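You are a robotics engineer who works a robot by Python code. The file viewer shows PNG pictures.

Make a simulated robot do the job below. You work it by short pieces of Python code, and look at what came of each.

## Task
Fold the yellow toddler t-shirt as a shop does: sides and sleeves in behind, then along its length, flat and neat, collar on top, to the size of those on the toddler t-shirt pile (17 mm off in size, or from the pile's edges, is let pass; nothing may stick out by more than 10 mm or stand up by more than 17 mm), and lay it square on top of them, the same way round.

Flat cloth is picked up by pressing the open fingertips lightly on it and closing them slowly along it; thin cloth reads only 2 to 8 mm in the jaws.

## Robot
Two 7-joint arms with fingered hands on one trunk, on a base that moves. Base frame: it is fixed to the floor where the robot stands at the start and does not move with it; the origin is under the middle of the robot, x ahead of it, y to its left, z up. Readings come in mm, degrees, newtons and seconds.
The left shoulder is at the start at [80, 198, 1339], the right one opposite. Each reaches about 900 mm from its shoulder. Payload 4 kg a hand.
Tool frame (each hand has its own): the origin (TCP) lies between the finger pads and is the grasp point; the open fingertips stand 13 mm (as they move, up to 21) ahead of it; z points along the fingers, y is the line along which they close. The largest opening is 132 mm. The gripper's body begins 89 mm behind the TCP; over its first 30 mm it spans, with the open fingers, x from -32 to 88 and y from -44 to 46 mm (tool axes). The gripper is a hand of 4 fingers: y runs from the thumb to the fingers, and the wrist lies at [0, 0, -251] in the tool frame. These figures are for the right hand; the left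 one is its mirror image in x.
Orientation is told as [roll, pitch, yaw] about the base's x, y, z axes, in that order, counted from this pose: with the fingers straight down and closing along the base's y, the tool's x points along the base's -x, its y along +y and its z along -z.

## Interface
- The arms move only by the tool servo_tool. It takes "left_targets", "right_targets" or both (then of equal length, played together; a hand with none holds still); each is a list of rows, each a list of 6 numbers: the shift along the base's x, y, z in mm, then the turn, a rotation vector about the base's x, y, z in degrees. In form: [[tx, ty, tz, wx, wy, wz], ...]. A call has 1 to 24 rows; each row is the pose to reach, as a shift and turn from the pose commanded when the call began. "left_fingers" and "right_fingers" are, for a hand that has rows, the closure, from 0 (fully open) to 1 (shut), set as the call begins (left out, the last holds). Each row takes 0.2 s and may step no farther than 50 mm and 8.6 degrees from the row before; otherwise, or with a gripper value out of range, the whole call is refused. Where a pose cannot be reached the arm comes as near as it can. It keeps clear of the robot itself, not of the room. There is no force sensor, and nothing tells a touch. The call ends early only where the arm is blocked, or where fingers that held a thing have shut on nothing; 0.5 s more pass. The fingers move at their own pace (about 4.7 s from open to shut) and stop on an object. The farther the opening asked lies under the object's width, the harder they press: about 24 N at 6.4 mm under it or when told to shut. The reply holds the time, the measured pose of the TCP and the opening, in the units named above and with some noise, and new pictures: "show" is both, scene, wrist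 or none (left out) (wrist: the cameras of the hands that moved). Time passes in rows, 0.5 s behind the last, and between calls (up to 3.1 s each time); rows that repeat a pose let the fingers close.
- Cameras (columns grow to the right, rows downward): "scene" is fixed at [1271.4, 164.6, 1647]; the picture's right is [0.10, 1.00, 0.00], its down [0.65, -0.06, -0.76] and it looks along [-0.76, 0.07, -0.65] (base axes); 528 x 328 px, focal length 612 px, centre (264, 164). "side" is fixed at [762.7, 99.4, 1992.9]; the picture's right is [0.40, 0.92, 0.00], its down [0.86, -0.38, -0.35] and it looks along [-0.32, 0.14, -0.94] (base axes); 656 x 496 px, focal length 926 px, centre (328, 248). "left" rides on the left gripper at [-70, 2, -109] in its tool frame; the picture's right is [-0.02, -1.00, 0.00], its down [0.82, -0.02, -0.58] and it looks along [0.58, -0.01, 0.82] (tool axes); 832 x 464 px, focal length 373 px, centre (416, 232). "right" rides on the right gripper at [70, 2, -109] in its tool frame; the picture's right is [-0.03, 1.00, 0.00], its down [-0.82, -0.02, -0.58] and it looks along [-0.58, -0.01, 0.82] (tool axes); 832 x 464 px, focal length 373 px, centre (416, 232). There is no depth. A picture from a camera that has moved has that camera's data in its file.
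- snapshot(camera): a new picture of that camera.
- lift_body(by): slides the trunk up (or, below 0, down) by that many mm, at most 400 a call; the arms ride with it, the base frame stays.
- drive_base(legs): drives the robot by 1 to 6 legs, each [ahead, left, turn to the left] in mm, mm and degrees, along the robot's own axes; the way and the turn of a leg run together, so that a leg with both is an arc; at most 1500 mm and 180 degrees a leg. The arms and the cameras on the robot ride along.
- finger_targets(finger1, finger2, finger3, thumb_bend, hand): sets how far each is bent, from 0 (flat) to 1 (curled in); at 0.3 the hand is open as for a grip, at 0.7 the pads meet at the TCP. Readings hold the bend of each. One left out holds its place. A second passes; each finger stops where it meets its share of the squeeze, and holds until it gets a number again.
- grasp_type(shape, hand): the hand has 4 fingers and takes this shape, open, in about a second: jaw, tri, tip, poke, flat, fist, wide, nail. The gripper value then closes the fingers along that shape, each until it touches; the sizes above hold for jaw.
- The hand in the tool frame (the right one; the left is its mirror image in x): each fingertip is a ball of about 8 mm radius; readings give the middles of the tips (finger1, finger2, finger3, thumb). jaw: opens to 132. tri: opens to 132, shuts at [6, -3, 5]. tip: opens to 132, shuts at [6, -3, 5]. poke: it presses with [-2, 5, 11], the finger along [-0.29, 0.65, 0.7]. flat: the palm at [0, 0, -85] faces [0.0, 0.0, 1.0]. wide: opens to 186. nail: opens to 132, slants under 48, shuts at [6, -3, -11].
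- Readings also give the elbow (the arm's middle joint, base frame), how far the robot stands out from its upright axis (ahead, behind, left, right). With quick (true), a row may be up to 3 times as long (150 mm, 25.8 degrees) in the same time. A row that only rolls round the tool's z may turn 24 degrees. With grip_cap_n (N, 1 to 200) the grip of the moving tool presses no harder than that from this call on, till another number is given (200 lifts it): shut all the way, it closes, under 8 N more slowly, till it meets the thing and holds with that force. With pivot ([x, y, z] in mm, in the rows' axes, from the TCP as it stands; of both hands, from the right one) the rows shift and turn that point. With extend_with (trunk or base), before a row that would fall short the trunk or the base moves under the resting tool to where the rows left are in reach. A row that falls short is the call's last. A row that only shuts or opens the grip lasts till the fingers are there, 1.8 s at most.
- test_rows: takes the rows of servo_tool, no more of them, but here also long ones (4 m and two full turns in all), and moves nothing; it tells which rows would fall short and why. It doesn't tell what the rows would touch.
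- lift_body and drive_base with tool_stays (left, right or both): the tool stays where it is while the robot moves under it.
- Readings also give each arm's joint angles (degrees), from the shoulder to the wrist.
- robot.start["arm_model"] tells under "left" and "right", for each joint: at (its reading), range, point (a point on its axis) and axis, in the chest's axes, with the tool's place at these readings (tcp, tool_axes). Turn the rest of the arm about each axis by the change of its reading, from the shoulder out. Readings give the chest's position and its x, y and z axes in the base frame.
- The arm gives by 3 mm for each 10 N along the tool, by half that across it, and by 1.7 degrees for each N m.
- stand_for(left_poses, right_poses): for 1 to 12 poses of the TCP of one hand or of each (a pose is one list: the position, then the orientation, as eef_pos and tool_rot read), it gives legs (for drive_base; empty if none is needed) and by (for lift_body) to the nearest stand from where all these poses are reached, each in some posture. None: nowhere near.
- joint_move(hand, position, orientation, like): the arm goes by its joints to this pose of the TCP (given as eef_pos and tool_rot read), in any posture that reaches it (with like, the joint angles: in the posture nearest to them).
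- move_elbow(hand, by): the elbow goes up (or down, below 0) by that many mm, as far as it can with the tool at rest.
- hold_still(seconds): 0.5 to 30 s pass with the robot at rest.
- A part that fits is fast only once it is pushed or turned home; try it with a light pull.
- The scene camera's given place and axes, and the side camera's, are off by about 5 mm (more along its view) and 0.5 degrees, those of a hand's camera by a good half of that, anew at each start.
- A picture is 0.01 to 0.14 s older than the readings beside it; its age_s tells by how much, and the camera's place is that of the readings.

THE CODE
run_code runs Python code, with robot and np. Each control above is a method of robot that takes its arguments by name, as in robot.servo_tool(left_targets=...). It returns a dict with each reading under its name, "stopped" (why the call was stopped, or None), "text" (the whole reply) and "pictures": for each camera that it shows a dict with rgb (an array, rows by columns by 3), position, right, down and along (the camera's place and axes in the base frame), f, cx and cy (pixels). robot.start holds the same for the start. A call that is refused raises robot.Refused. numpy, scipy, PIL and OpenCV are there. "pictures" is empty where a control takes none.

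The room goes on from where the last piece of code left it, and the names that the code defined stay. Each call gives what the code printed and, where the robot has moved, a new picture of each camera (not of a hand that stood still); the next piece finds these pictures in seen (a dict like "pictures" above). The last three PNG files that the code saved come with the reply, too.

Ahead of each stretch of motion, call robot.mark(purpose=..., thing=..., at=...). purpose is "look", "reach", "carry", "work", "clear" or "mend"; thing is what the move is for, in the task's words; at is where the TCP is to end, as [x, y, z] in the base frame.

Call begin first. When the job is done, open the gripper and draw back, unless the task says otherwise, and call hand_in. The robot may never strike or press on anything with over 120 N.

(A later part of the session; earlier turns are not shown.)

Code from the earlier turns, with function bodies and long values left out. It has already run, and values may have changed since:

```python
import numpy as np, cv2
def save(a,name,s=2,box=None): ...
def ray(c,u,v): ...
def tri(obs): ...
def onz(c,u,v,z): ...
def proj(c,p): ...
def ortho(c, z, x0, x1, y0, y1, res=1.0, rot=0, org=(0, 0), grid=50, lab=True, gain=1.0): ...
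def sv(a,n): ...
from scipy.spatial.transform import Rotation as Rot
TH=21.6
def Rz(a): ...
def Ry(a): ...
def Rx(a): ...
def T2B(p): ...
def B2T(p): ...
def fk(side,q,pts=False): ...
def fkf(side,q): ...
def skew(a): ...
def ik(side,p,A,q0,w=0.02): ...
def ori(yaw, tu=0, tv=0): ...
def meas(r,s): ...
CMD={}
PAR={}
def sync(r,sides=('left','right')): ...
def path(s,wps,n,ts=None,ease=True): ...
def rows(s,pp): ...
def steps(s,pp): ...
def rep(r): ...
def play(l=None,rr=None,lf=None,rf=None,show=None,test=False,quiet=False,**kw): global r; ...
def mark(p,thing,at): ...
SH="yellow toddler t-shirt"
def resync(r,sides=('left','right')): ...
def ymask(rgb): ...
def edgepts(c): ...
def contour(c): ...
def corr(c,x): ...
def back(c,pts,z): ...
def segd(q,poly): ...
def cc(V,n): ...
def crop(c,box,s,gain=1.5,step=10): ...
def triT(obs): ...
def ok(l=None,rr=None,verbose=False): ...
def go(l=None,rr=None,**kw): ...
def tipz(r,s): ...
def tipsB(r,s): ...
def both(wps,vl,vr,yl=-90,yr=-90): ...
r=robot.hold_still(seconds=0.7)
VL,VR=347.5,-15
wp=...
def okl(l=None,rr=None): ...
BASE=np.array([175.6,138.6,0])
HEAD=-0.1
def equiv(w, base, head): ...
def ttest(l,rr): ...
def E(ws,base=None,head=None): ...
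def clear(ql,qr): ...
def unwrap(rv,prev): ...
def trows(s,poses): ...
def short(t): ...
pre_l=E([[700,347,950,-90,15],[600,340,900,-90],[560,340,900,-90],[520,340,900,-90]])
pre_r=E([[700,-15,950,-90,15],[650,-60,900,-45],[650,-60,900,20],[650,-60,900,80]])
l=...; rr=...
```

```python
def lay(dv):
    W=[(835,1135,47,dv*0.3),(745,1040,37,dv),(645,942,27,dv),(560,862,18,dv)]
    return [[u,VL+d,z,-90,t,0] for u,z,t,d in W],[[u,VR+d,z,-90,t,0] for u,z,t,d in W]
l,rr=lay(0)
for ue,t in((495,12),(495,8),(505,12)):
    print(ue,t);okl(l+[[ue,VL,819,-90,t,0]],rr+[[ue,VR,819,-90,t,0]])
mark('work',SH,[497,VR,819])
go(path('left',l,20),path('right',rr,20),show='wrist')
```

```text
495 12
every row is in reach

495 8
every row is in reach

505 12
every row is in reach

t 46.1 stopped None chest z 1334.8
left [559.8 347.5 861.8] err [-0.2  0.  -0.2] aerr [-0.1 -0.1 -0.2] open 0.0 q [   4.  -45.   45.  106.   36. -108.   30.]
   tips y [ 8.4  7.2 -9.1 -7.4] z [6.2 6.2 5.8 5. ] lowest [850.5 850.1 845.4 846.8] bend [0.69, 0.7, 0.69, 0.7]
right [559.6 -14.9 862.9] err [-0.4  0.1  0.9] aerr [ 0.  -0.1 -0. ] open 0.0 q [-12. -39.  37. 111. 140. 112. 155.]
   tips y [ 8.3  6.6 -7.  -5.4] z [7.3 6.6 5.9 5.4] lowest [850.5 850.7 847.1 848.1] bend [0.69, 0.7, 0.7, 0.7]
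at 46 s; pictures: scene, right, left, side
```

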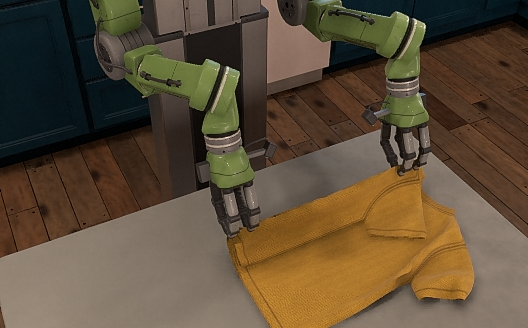

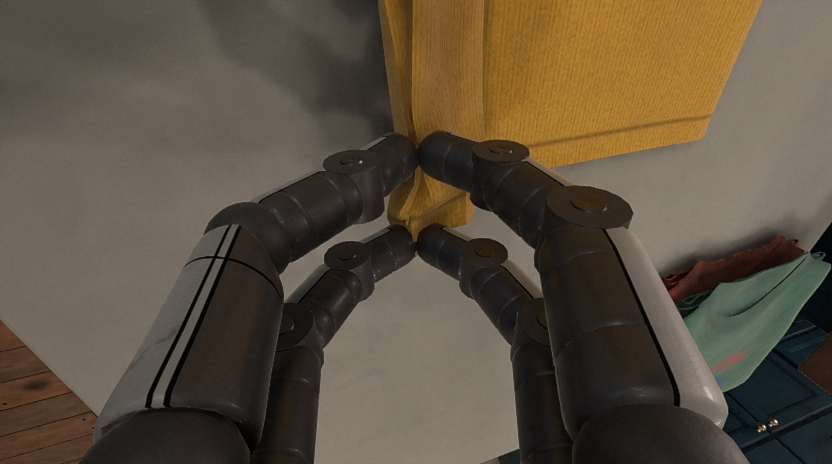

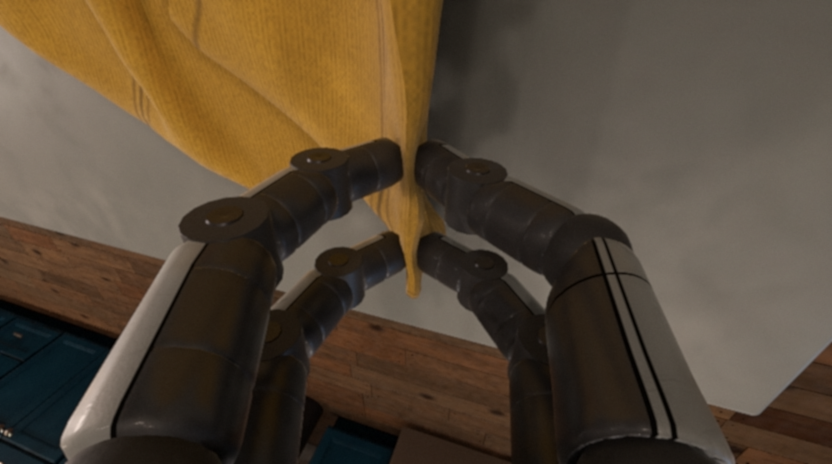

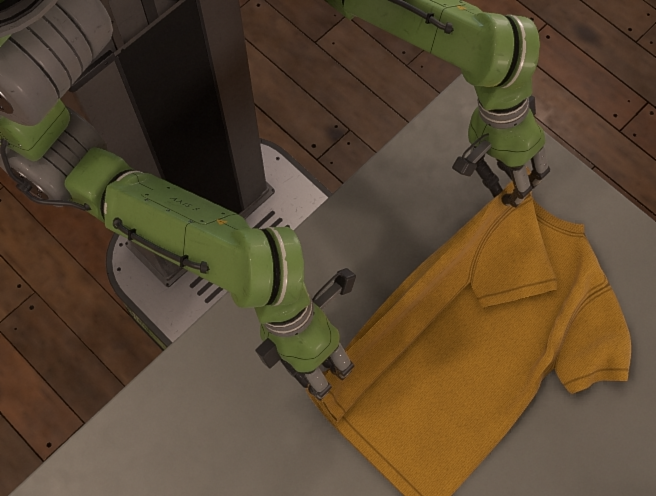

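```python
sv(crop(seen['side'],(290,160,656,496),3,1.5,20),'a.png');sv(crop(seen['scene'],(210,150,500,328),4,1.3,20),'b.png')
sv(ortho(cc(seen,'side'),805,440,920,-80,440,res=0.5,rot=TH,grid=20,gain=1.5),'c.png')
```

```text
at 46 s; pictures: a.png, b.png, c.png
```

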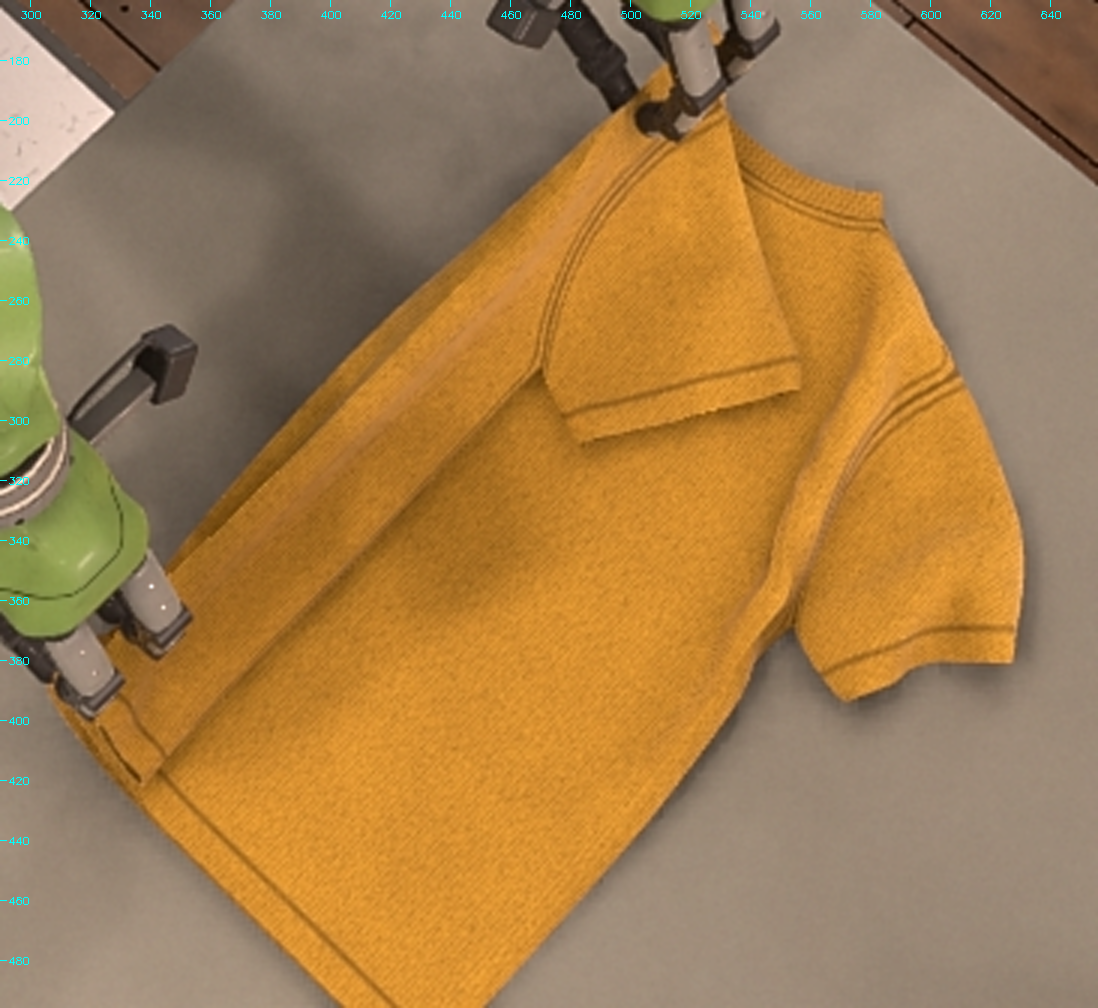

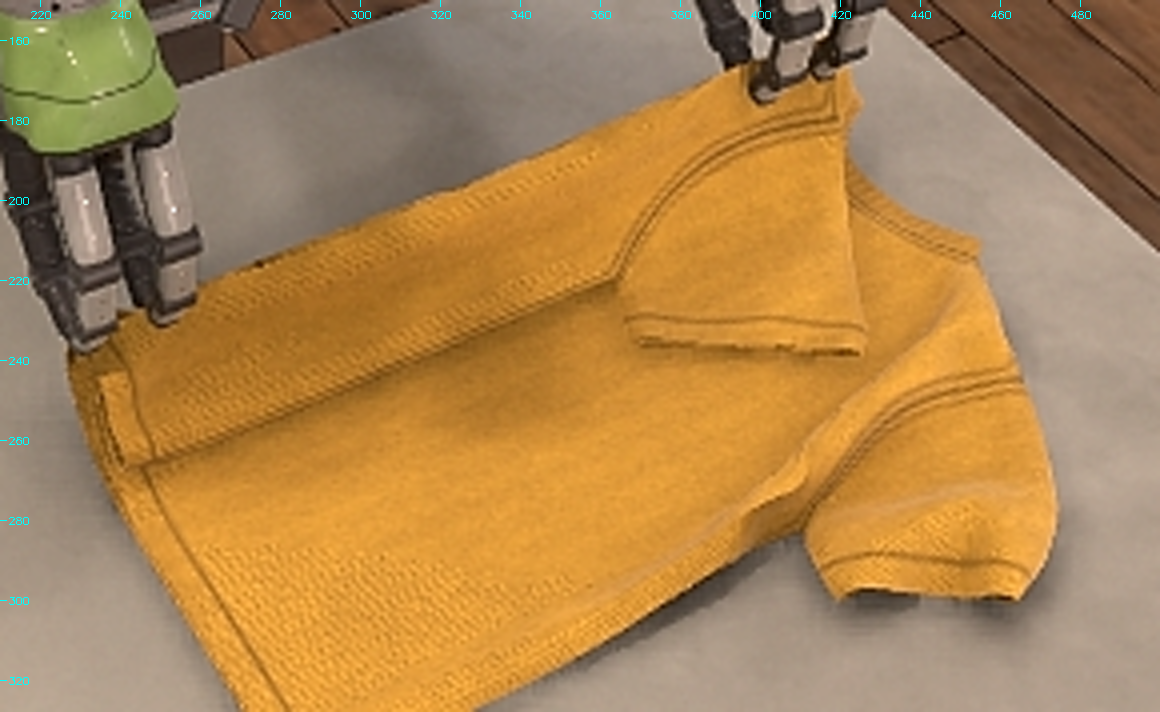

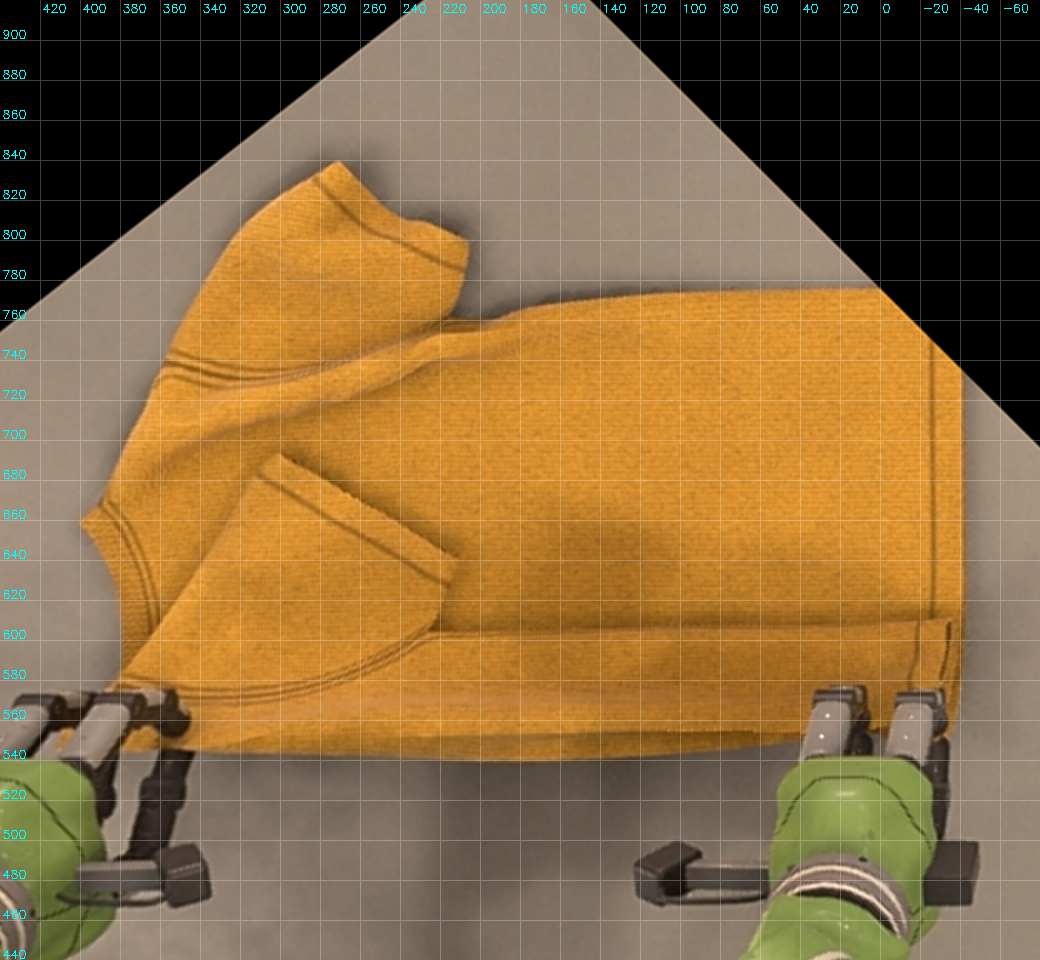

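```python
W=[(530,838,15),(510,827,13),(492,823,12)]
l,rr=both(W,VL,VR)
go(path('left',l,7),path('right',rr,7))
mark('clear',SH,[485,VR,860])
play([PAR['left']]*6,[PAR['right']]*6,lf=0.76,rf=0.76,show='wrist')
```

```text
t 47.9 stopped None chest z 1334.8
left [491.7 347.5 823.3] err [-0.3  0.   0.3] aerr [-0.3 -0.4 -0.2] open 0.0 q [   5.  -52.   41.  109.   34. -104.   27.]
   tips y [ 8.4  7.2 -9.1 -7.4] z [6.2 6.2 5.8 5. ] lowest [811.1 810.7 807.6 808.9] bend [0.69, 0.7, 0.69, 0.7]
right [491.3 -14.2 824.2] err [-0.7  0.8  1.2] aerr [-0.1 -0.3  0.1] open 0.0 q [-15. -45.  32. 114. 142. 109. 160.]
   tips y [ 9.1  6.6 -7.  -5.4] z [6.1 6.6 5.9 5.4] lowest [812.1 811.2 809.  809.7] bend [0.69, 0.7, 0.7, 0.7]
t 49.9 stopped None chest z 1334.8
left [491.9 347.5 823.2] err [-0.1  0.   0.2] aerr [-0.2 -0.3 -0.2] open 33.2 q [   5.  -52.   41.  109.   34. -104.   27.]
   tips y [ 25.1  23.6 -23.5 -24.2] z [5.2 5.4 5.  4.9] lowest [815.5 814.9 805.2 805.3] bend [0.6, 0.6, 0.6, 0.6]
right [491.1 -15.2 823.7] err [-0.9 -0.2  0.7] aerr [-0.1 -0.2  0.1] open 33.6 q [-15. -45.  32. 114. 142. 109. 160.]
   tips y [ 23.4  24.  -23.7 -24.2] z [4.4 5.  4.6 4.4] lowest [816.3 815.9 806.2 806.3] bend [0.61, 0.6, 0.61, 0.6]
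at 50 s; pictures: scene, right, left, side
```

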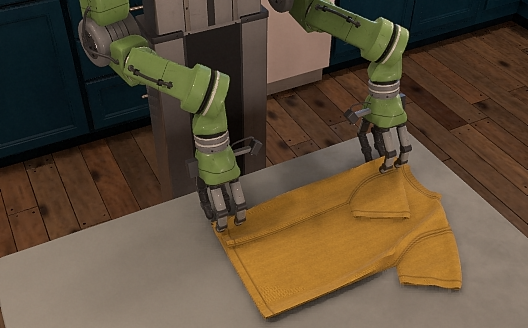

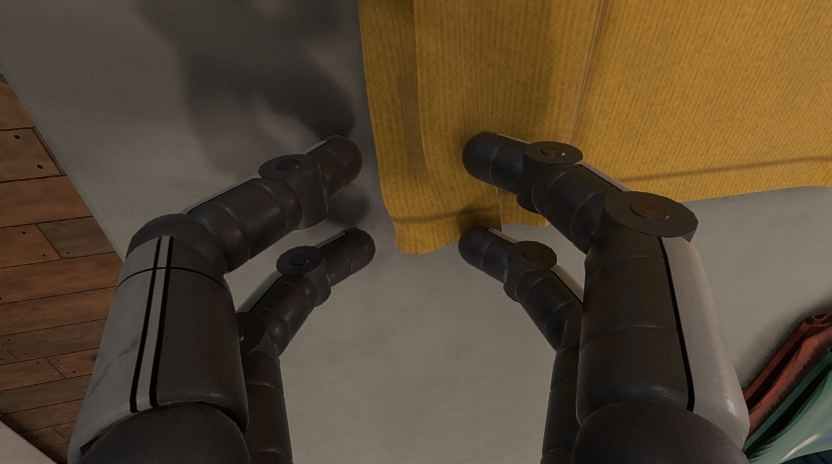

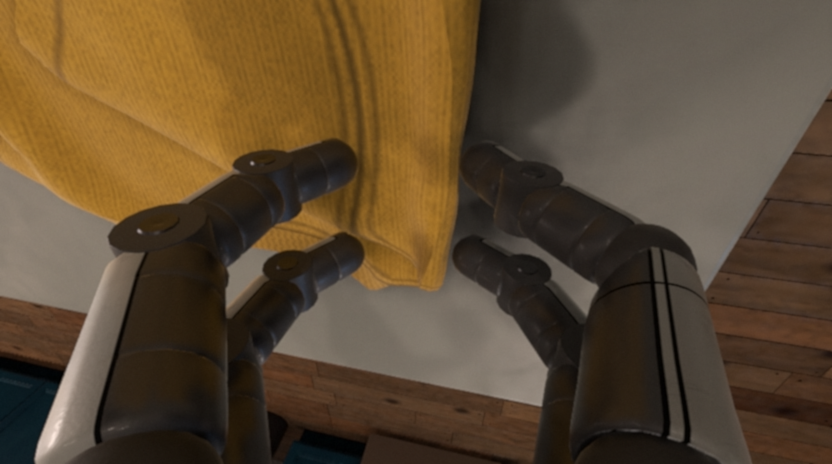

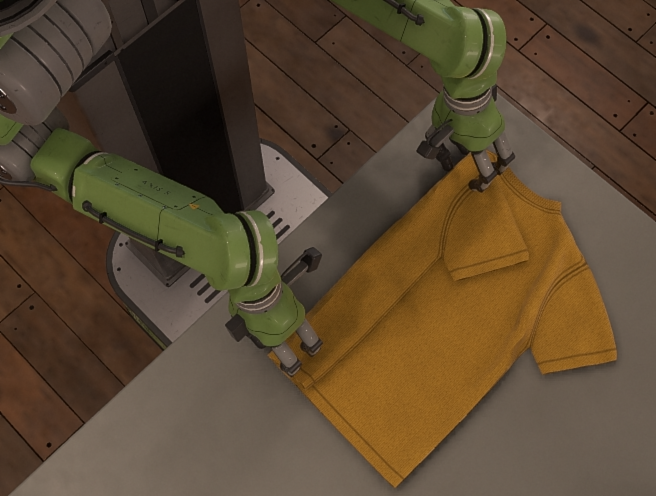

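```python
V6=dict(seen)
sv(ortho(cc(seen,'side'),806,440,880,-80,440,res=0.45,rot=TH,grid=20,gain=1.5),'a.png')
sv(ortho(cc(seen,'scene'),806,440,880,-80,440,res=0.45,rot=TH,grid=20,gain=1.3),'b.png')
sv(crop(seen['scene'],(200,140,480,328),4,1.3,20),'c.png')
```

```text
at 50 s; pictures: a.png, b.png, c.png
```

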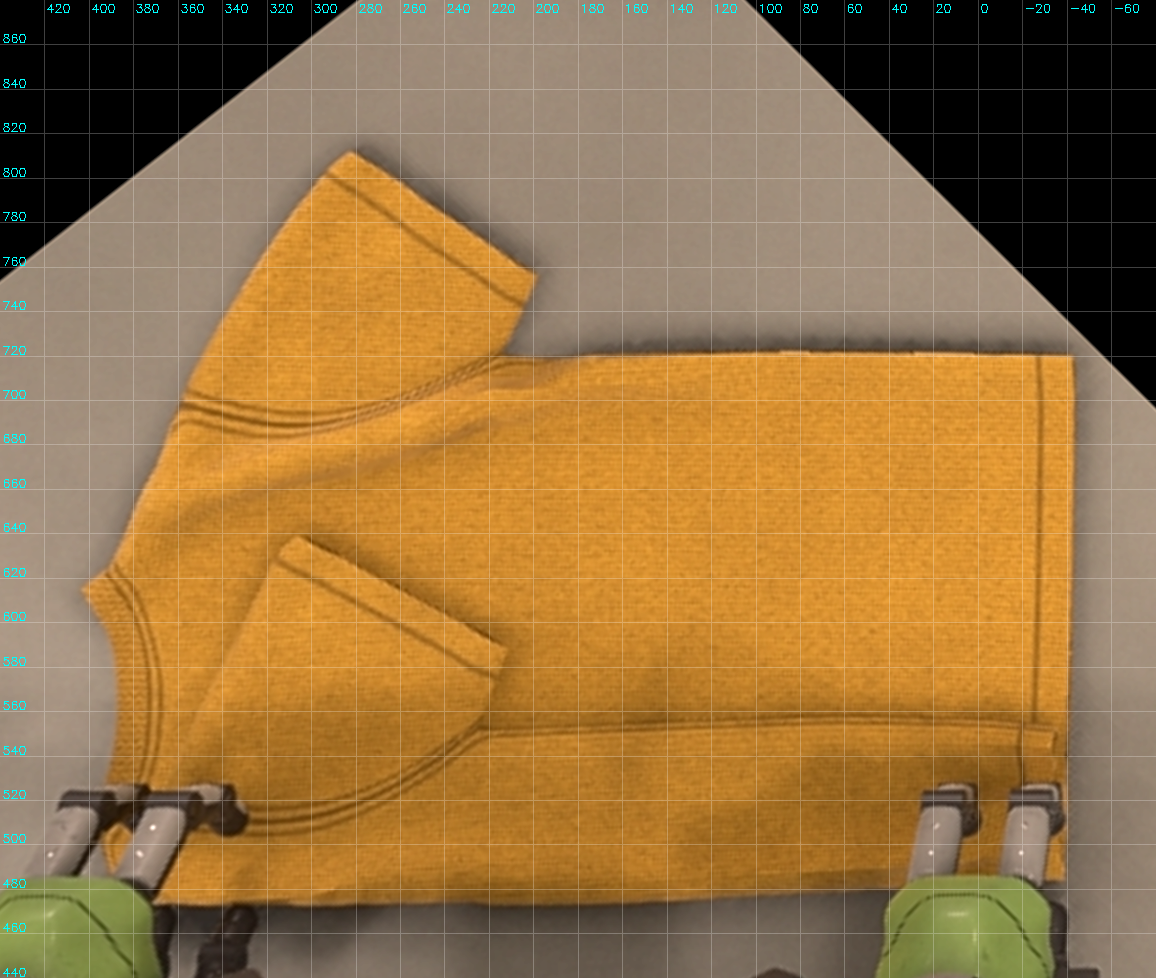

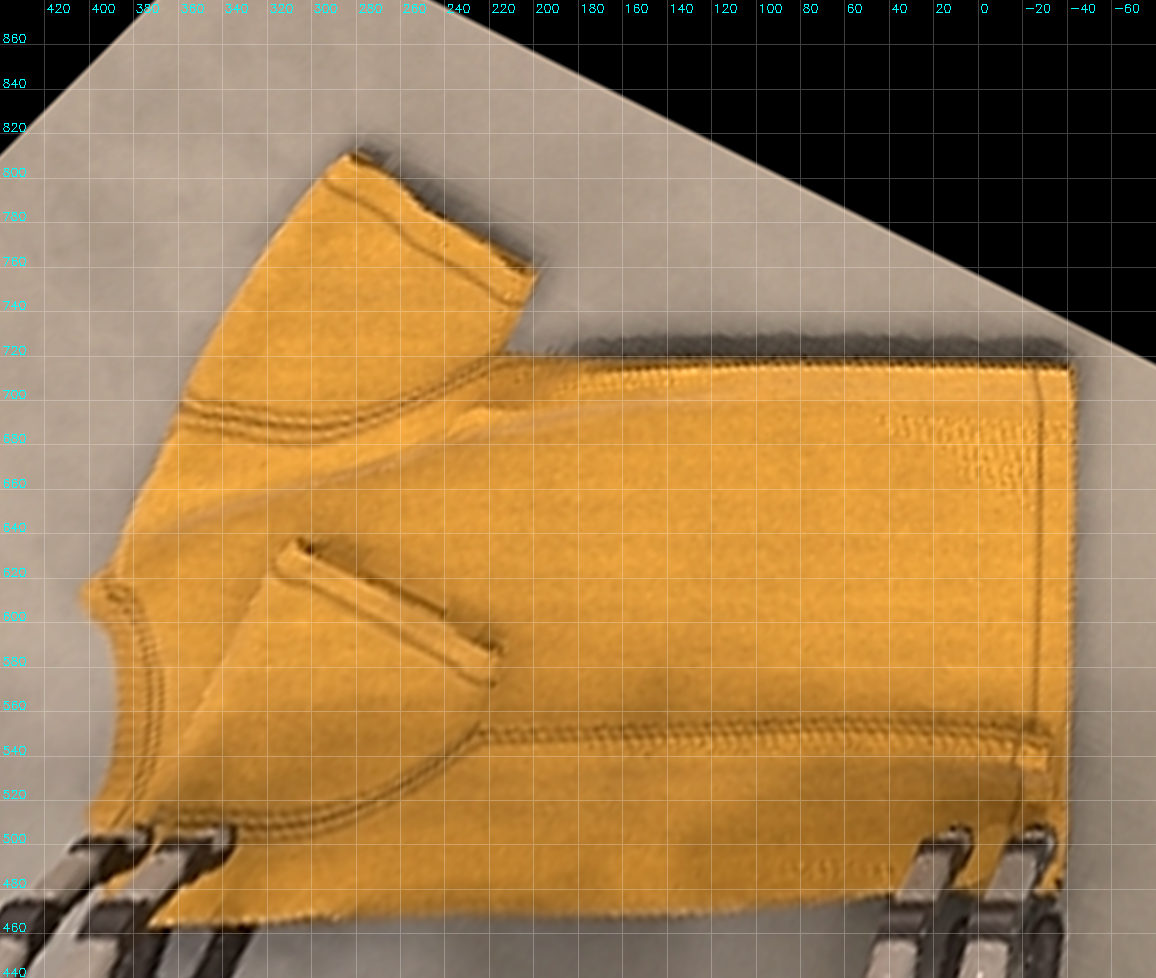

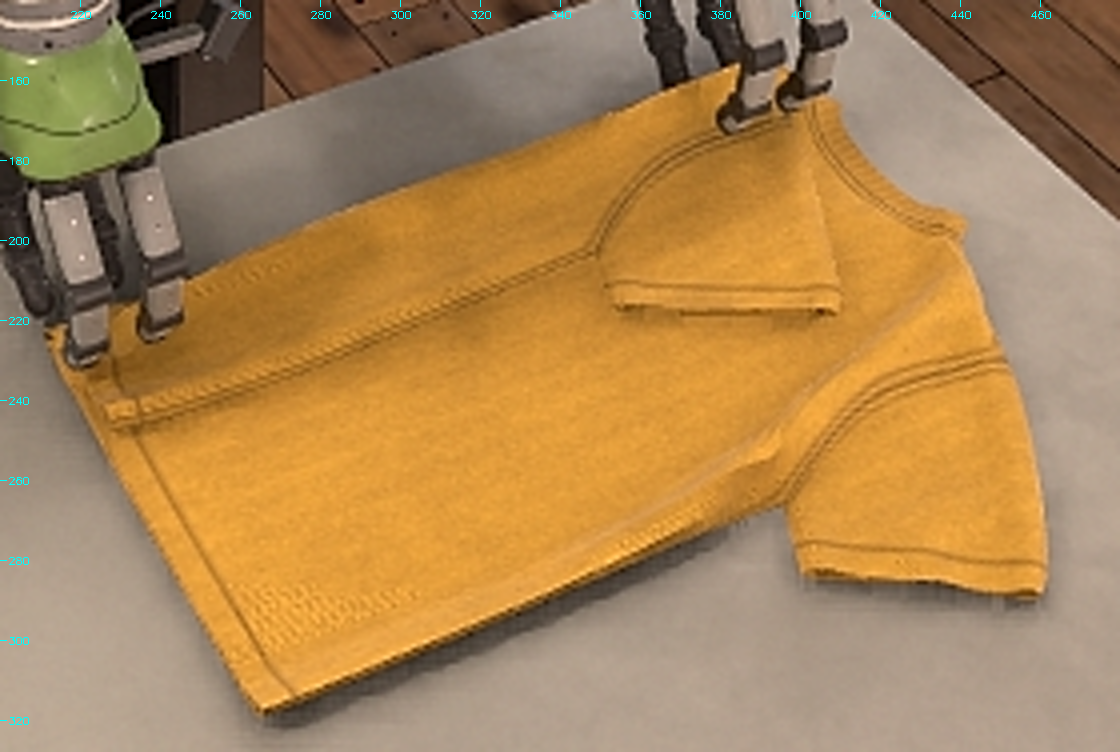

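```python
mark('reach',SH,[712,-15,816])
lp=path('left',[[492,347,856,-90,10],[620,305,880,-105,4],[785.4,257.4,836,-123.5,-1.7,1.1]],14)
rp=path('right',[[492,-15,856,-90,10],[600,-15,872,-90,4],[712,-15,836,-90,-2]],14)
go(lp,rp,lf=0.78,rf=0.78,show='wrist')
V7=r['pictures']
sv(ortho(cc(V7,'left'),806,700,860,180,330,res=0.2,rot=TH,grid=10,gain=1.3),'a.png')
sv(ortho(cc(V7,'right'),808,620,780,-70,70,res=0.2,rot=TH,grid=10,gain=1.3),'b.png')
```

```text
t 53.3 stopped None chest z 1335.9
left [785.6 257.5 835.4] err [ 0.2  0.1 -0.6] aerr [-0.2 -0.1  0.1] open 27.5 q [  -8.   26.   28.   39.   37. -115.   13.]
   tips y [ 23.4  22.1 -22.5 -21.8] z [6.5 4.9 6.4 5.4] lowest [820.2 821.8 821.7 822.7] bend [0.61, 0.61, 0.61, 0.62]
right [712.  -15.3 836.7] err [-0.  -0.3  0.7] aerr [-0.1  0.2  0.1] open 28.6 q [ -6.   7.  33.  62. 133. 130. 139.]
   tips y [ 22.4  22.1 -21.9 -21.3] z [5.3 4.8 5.  5.1] lowest [822.5 823.1 824.6 824.4] bend [0.62, 0.62, 0.62, 0.61]
at 53 s; pictures: scene, right, left, side, a.png, b.png
```

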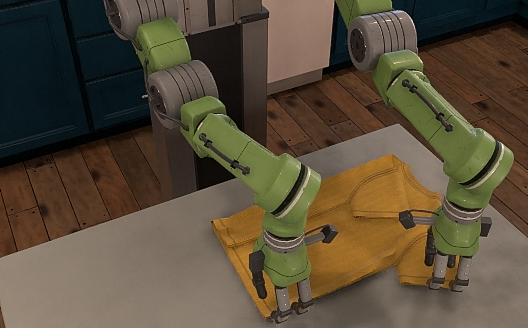

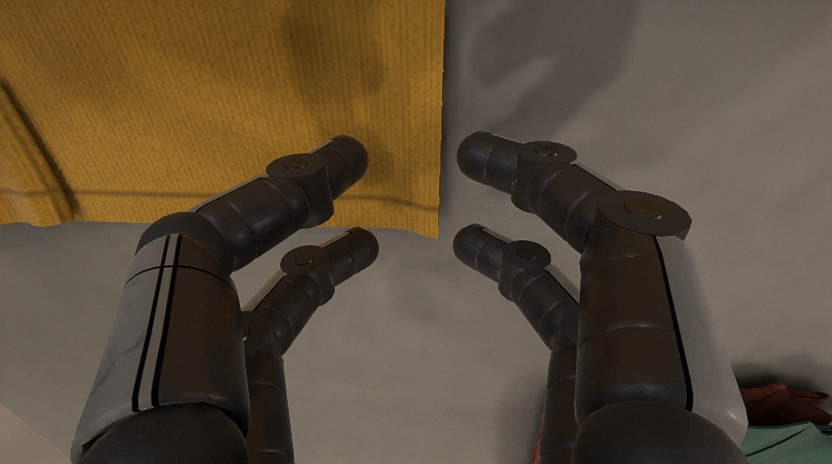

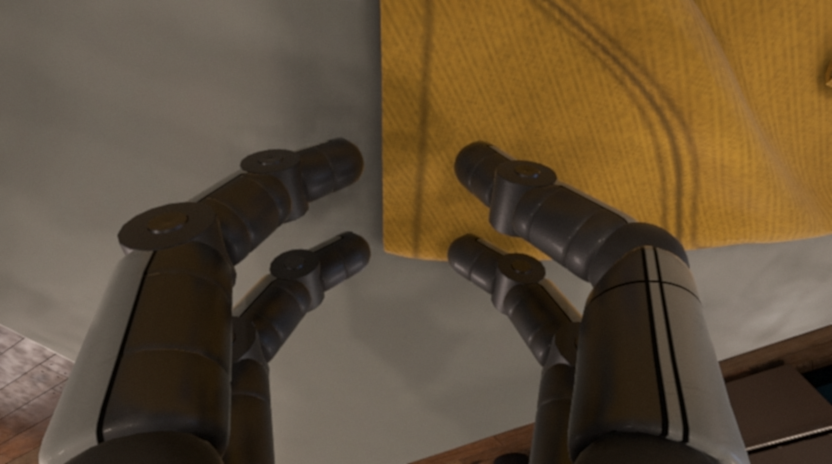

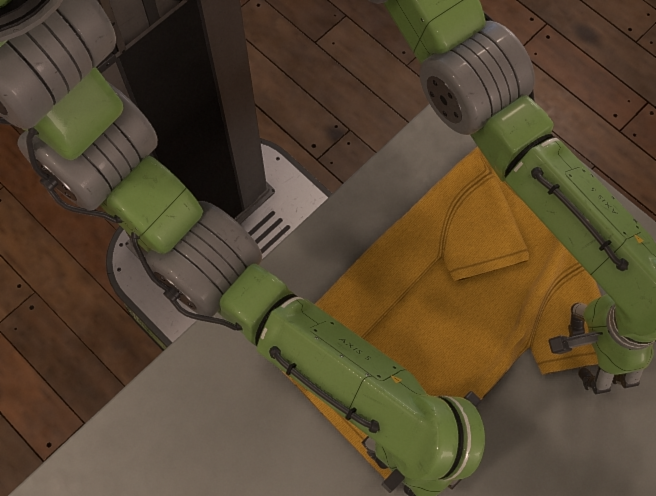

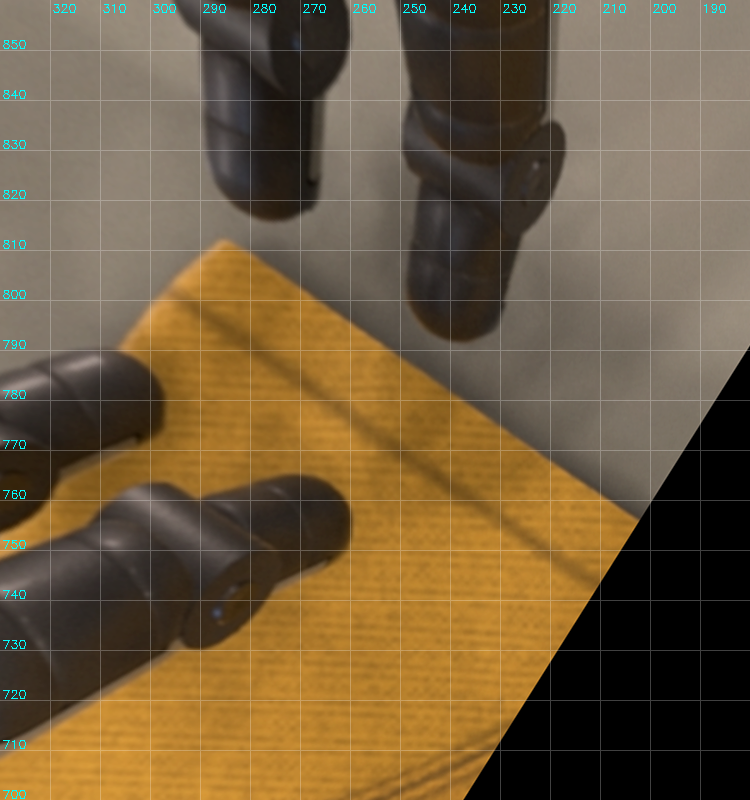

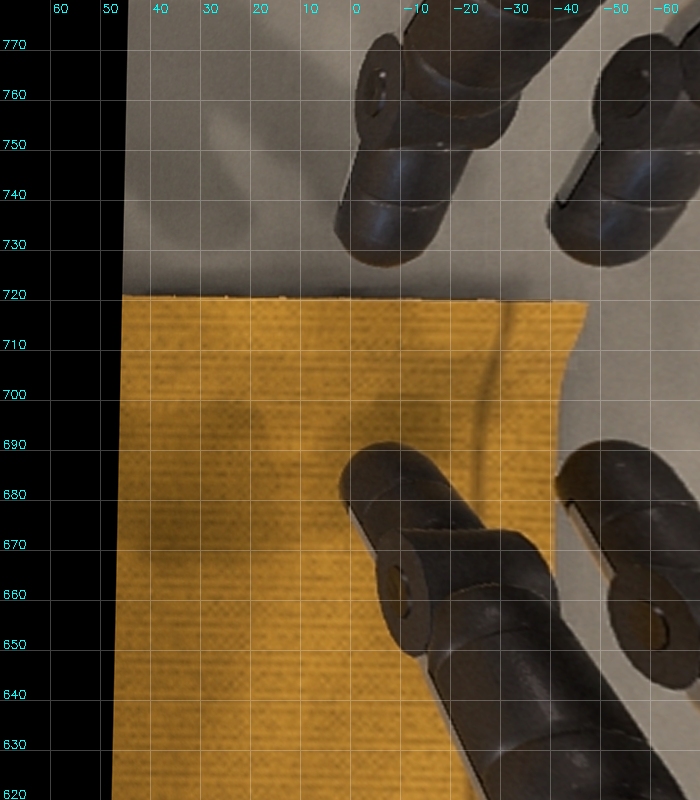

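```python
GL=[785.0,257.2,815.2,-123.5,-1.7,1.1];GR=[712,-14.5,815.3,-90,-2,0]
go(path('left',[GL],4),path('right',[GR],4),show='wrist')
sv(np.hstack([crop(r['pictures']['left'],(290,90,550,330),2,1.4,20),crop(r['pictures']['right'],(290,90,550,330),2,1.4,20)]),'a.png')
mark('work',SH,GR)
play([GL]*7,[GR]*7,lf=1,rf=1,show='wrist')
sv(crop(r['pictures']['left'],(290,90,550,330),4,1.4,20),'b.png');sv(crop(r['pictures']['right'],(290,90,550,330),4,1.4,20),'c.png')
```

```text
t 54.5 stopped None chest z 1335.9
left [785.6 257.3 815.4] err [0.6 0.1 0.2] aerr [-0.1 -0.2  0.1] open 27.7 q [  -8.   27.   24.   38.   35. -110.   11.]
   tips y [ 23.4  22.1 -21.8 -21.8] z [6.5 4.9 4.9 5.4] lowest [800.2 801.8 803.2 802.7] bend [0.61, 0.61, 0.61, 0.62]
right [711.7 -14.2 815.9] err [-0.3  0.3  0.6] aerr [-0.1  0.2  0.1] open 28.6 q [ -6.   8.  30.  61. 136. 125. 142.]
   tips y [ 22.4  22.1 -21.9 -21.3] z [5.3 4.8 5.  5.1] lowest [801.7 802.3 803.8 803.6] bend [0.62, 0.62, 0.62, 0.61]
t 58.0 stopped None chest z 1335.9
left [785.7 257.6 816.1] err [0.7 0.4 0.9] aerr [-0.2 -0.1  0.1] open 0.0 q [  -8.   28.   24.   37.   35. -110.   11.]
   tips y [ 6.9  5.1 -9.1 -7.3] z [6.7 6.2 5.5 5.4] lowest [801.2 801.7 802.9 803. ] bend [0.7, 0.71, 0.69, 0.7]
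right [711.5 -14.2 816.6] err [-0.5  0.3  1.3] aerr [-0.1  0.1  0.1] open 0.0 q [ -6.   8.  30.  61. 136. 125. 142.]
   tips y [11.2  6.  -9.4 -4. ] z [6.1 7.2 6.3 5.7] lowest [802.1 801.2 802.7 803. ] bend [0.68, 0.7, 0.69, 0.7]
at 58 s; pictures: scene, right, left, side, a.png, b.png, c.png
```

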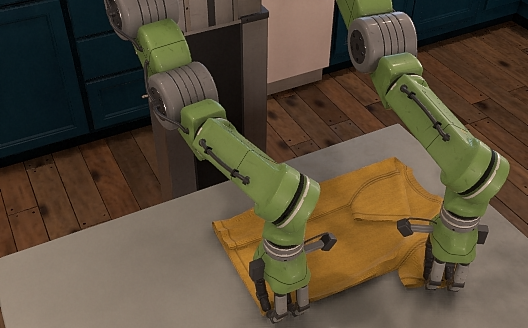

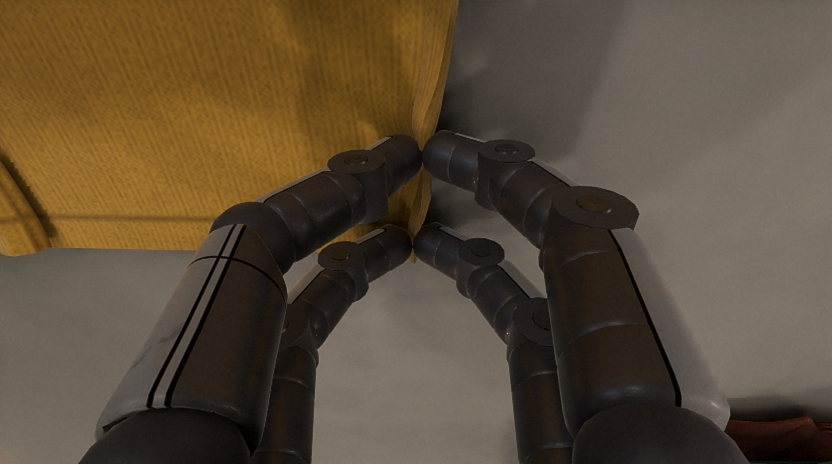

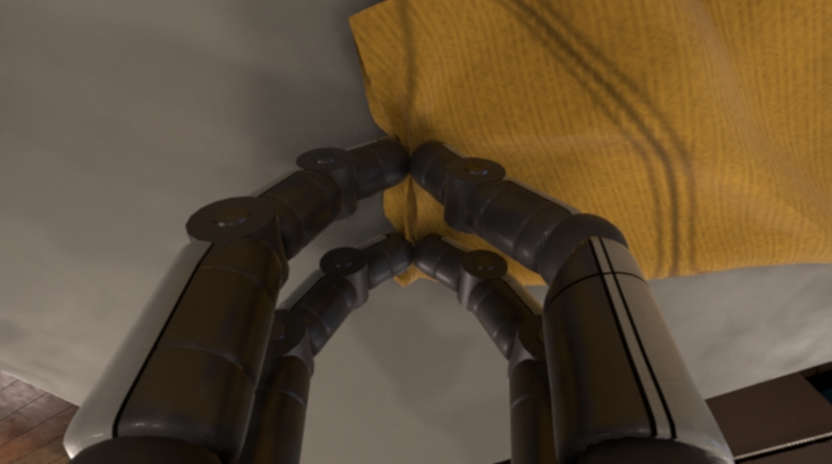

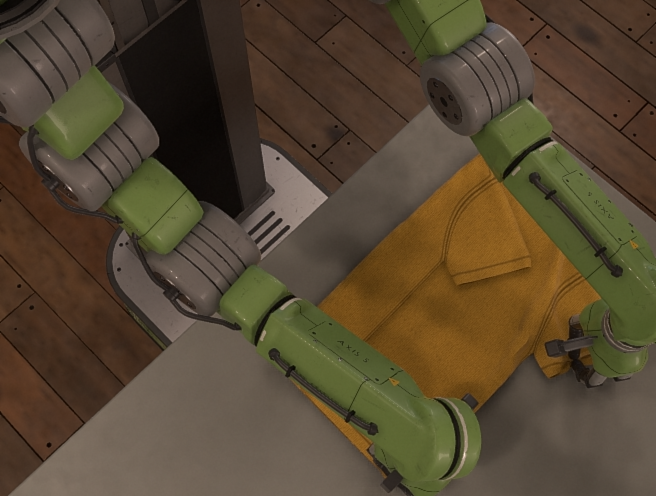

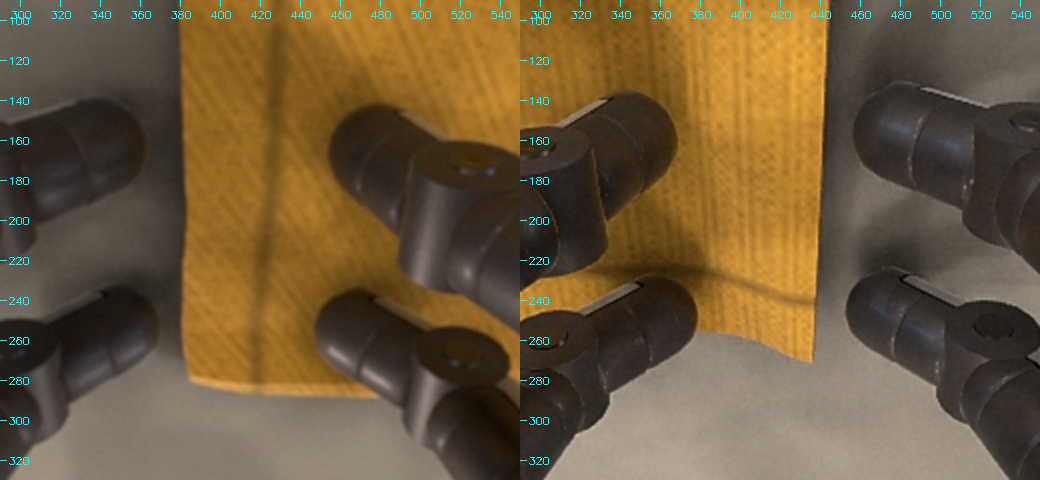

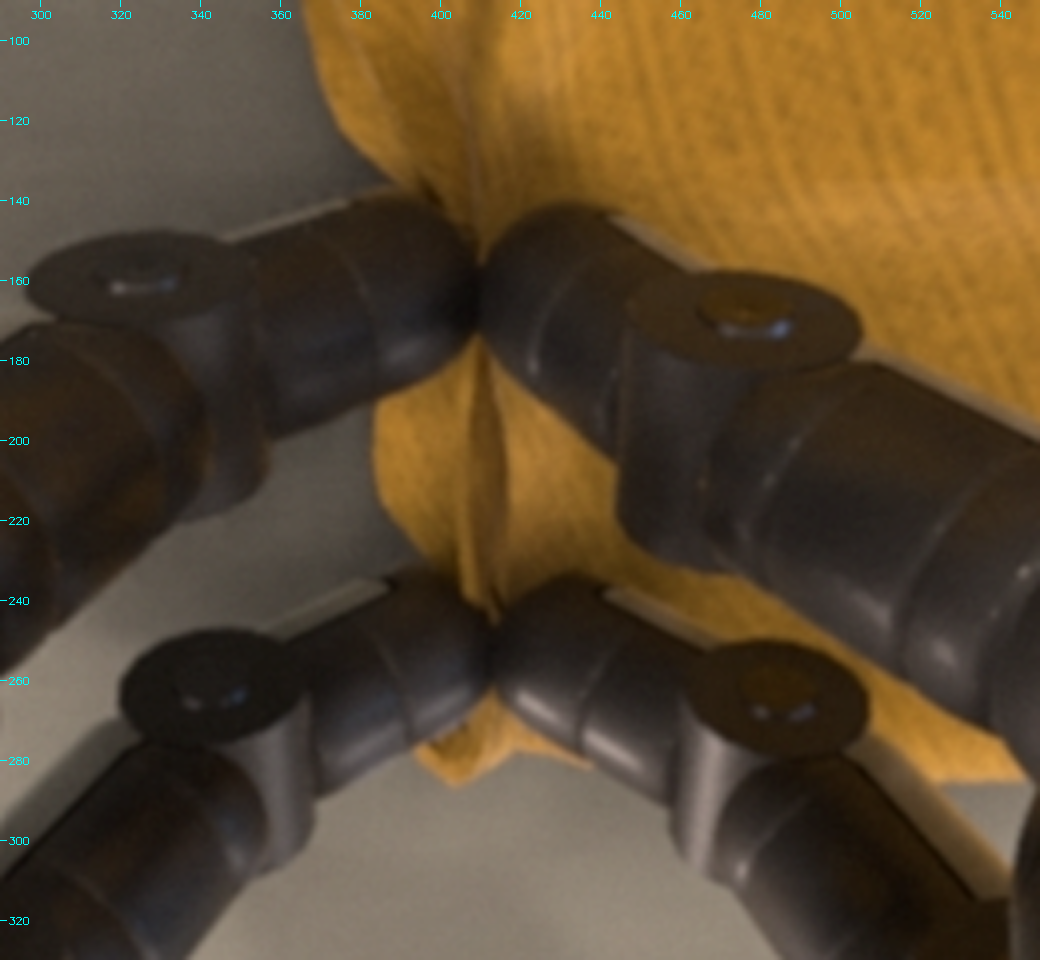

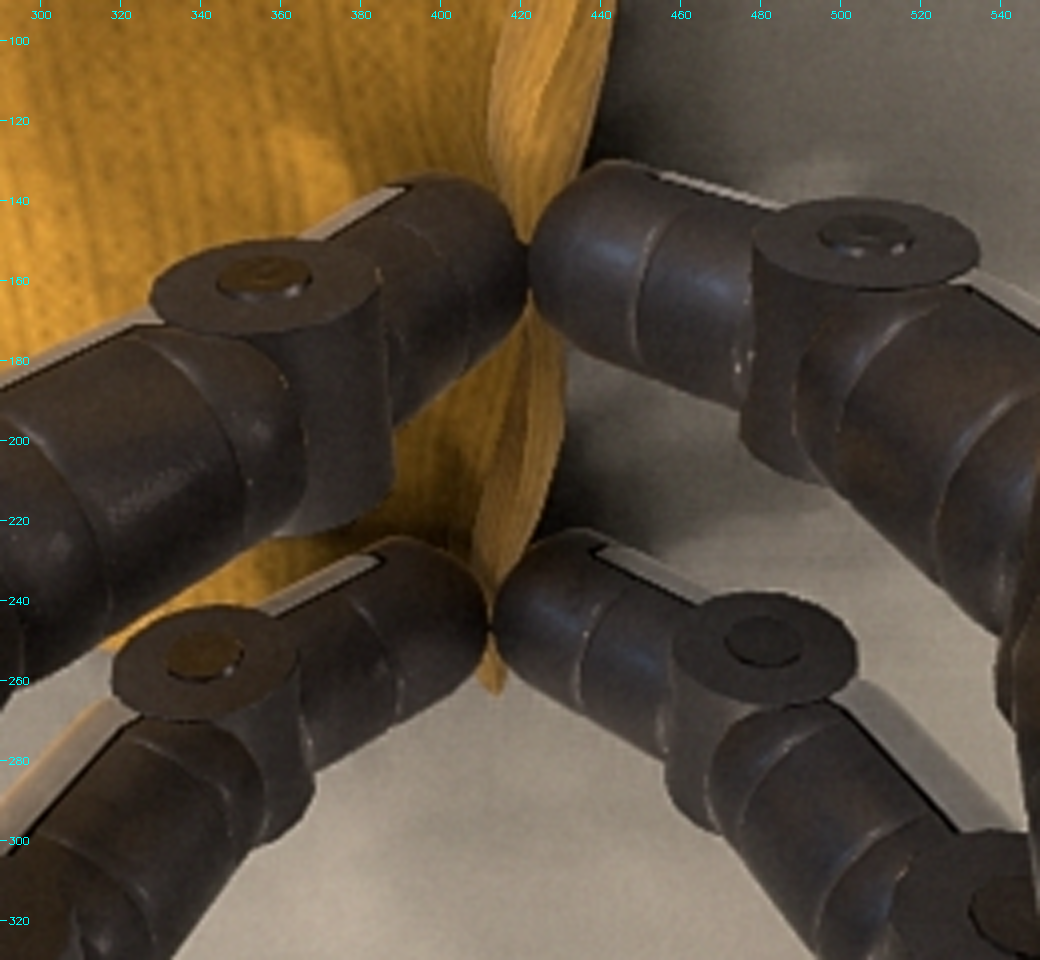

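```python
mark('work',SH,[615,-15,826])
go(path('left',[[779,257.2,852,-118,0,0]],4),path('right',[[703,-14.5,845,-90,0,0]],4),show='wrist')
V8=dict(r['pictures']);V8['side']=robot.snapshot(camera='side')['pictures']['side'];V8['scene']=robot.snapshot(camera='scene')['pictures']['scene']
sv(ortho(cc(V8,'side'),808,440,880,-80,440,res=0.45,rot=TH,grid=20,gain=1.5),'a.png')
sv(ortho(cc(V8,'scene'),808,440,880,-80,440,res=0.45,rot=TH,grid=20,gain=1.3),'b.png')
```

```text
t 59.8 stopped None chest z 1338.3
left [779.6 257.5 851.3] err [ 0.6  0.3 -0.7] aerr [ 0.   0.1 -0.1] open 0.0 q [  -8.   21.   31.   44.   40. -119.   20.]
   tips y [ 6.9  5.1 -9.1 -7.3] z [6.7 6.2 5.5 5.4] lowest [836.6 837.1 837.8 837.9] bend [0.7, 0.71, 0.69, 0.7]
right [702.7 -14.4 845.3] err [-0.3  0.1  0.3] aerr [-0.   0.3  0.1] open 0.0 q [ -6.   2.  35.  66. 132. 131. 139.]
   tips y [ 9.6  6.  -9.4 -4. ] z [5.9 7.2 6.3 5.7] lowest [831.3 830.1 831.  831.6] bend [0.68, 0.7, 0.69, 0.7]
at 60 s; pictures: scene, right, left, side, a.png, b.png
```

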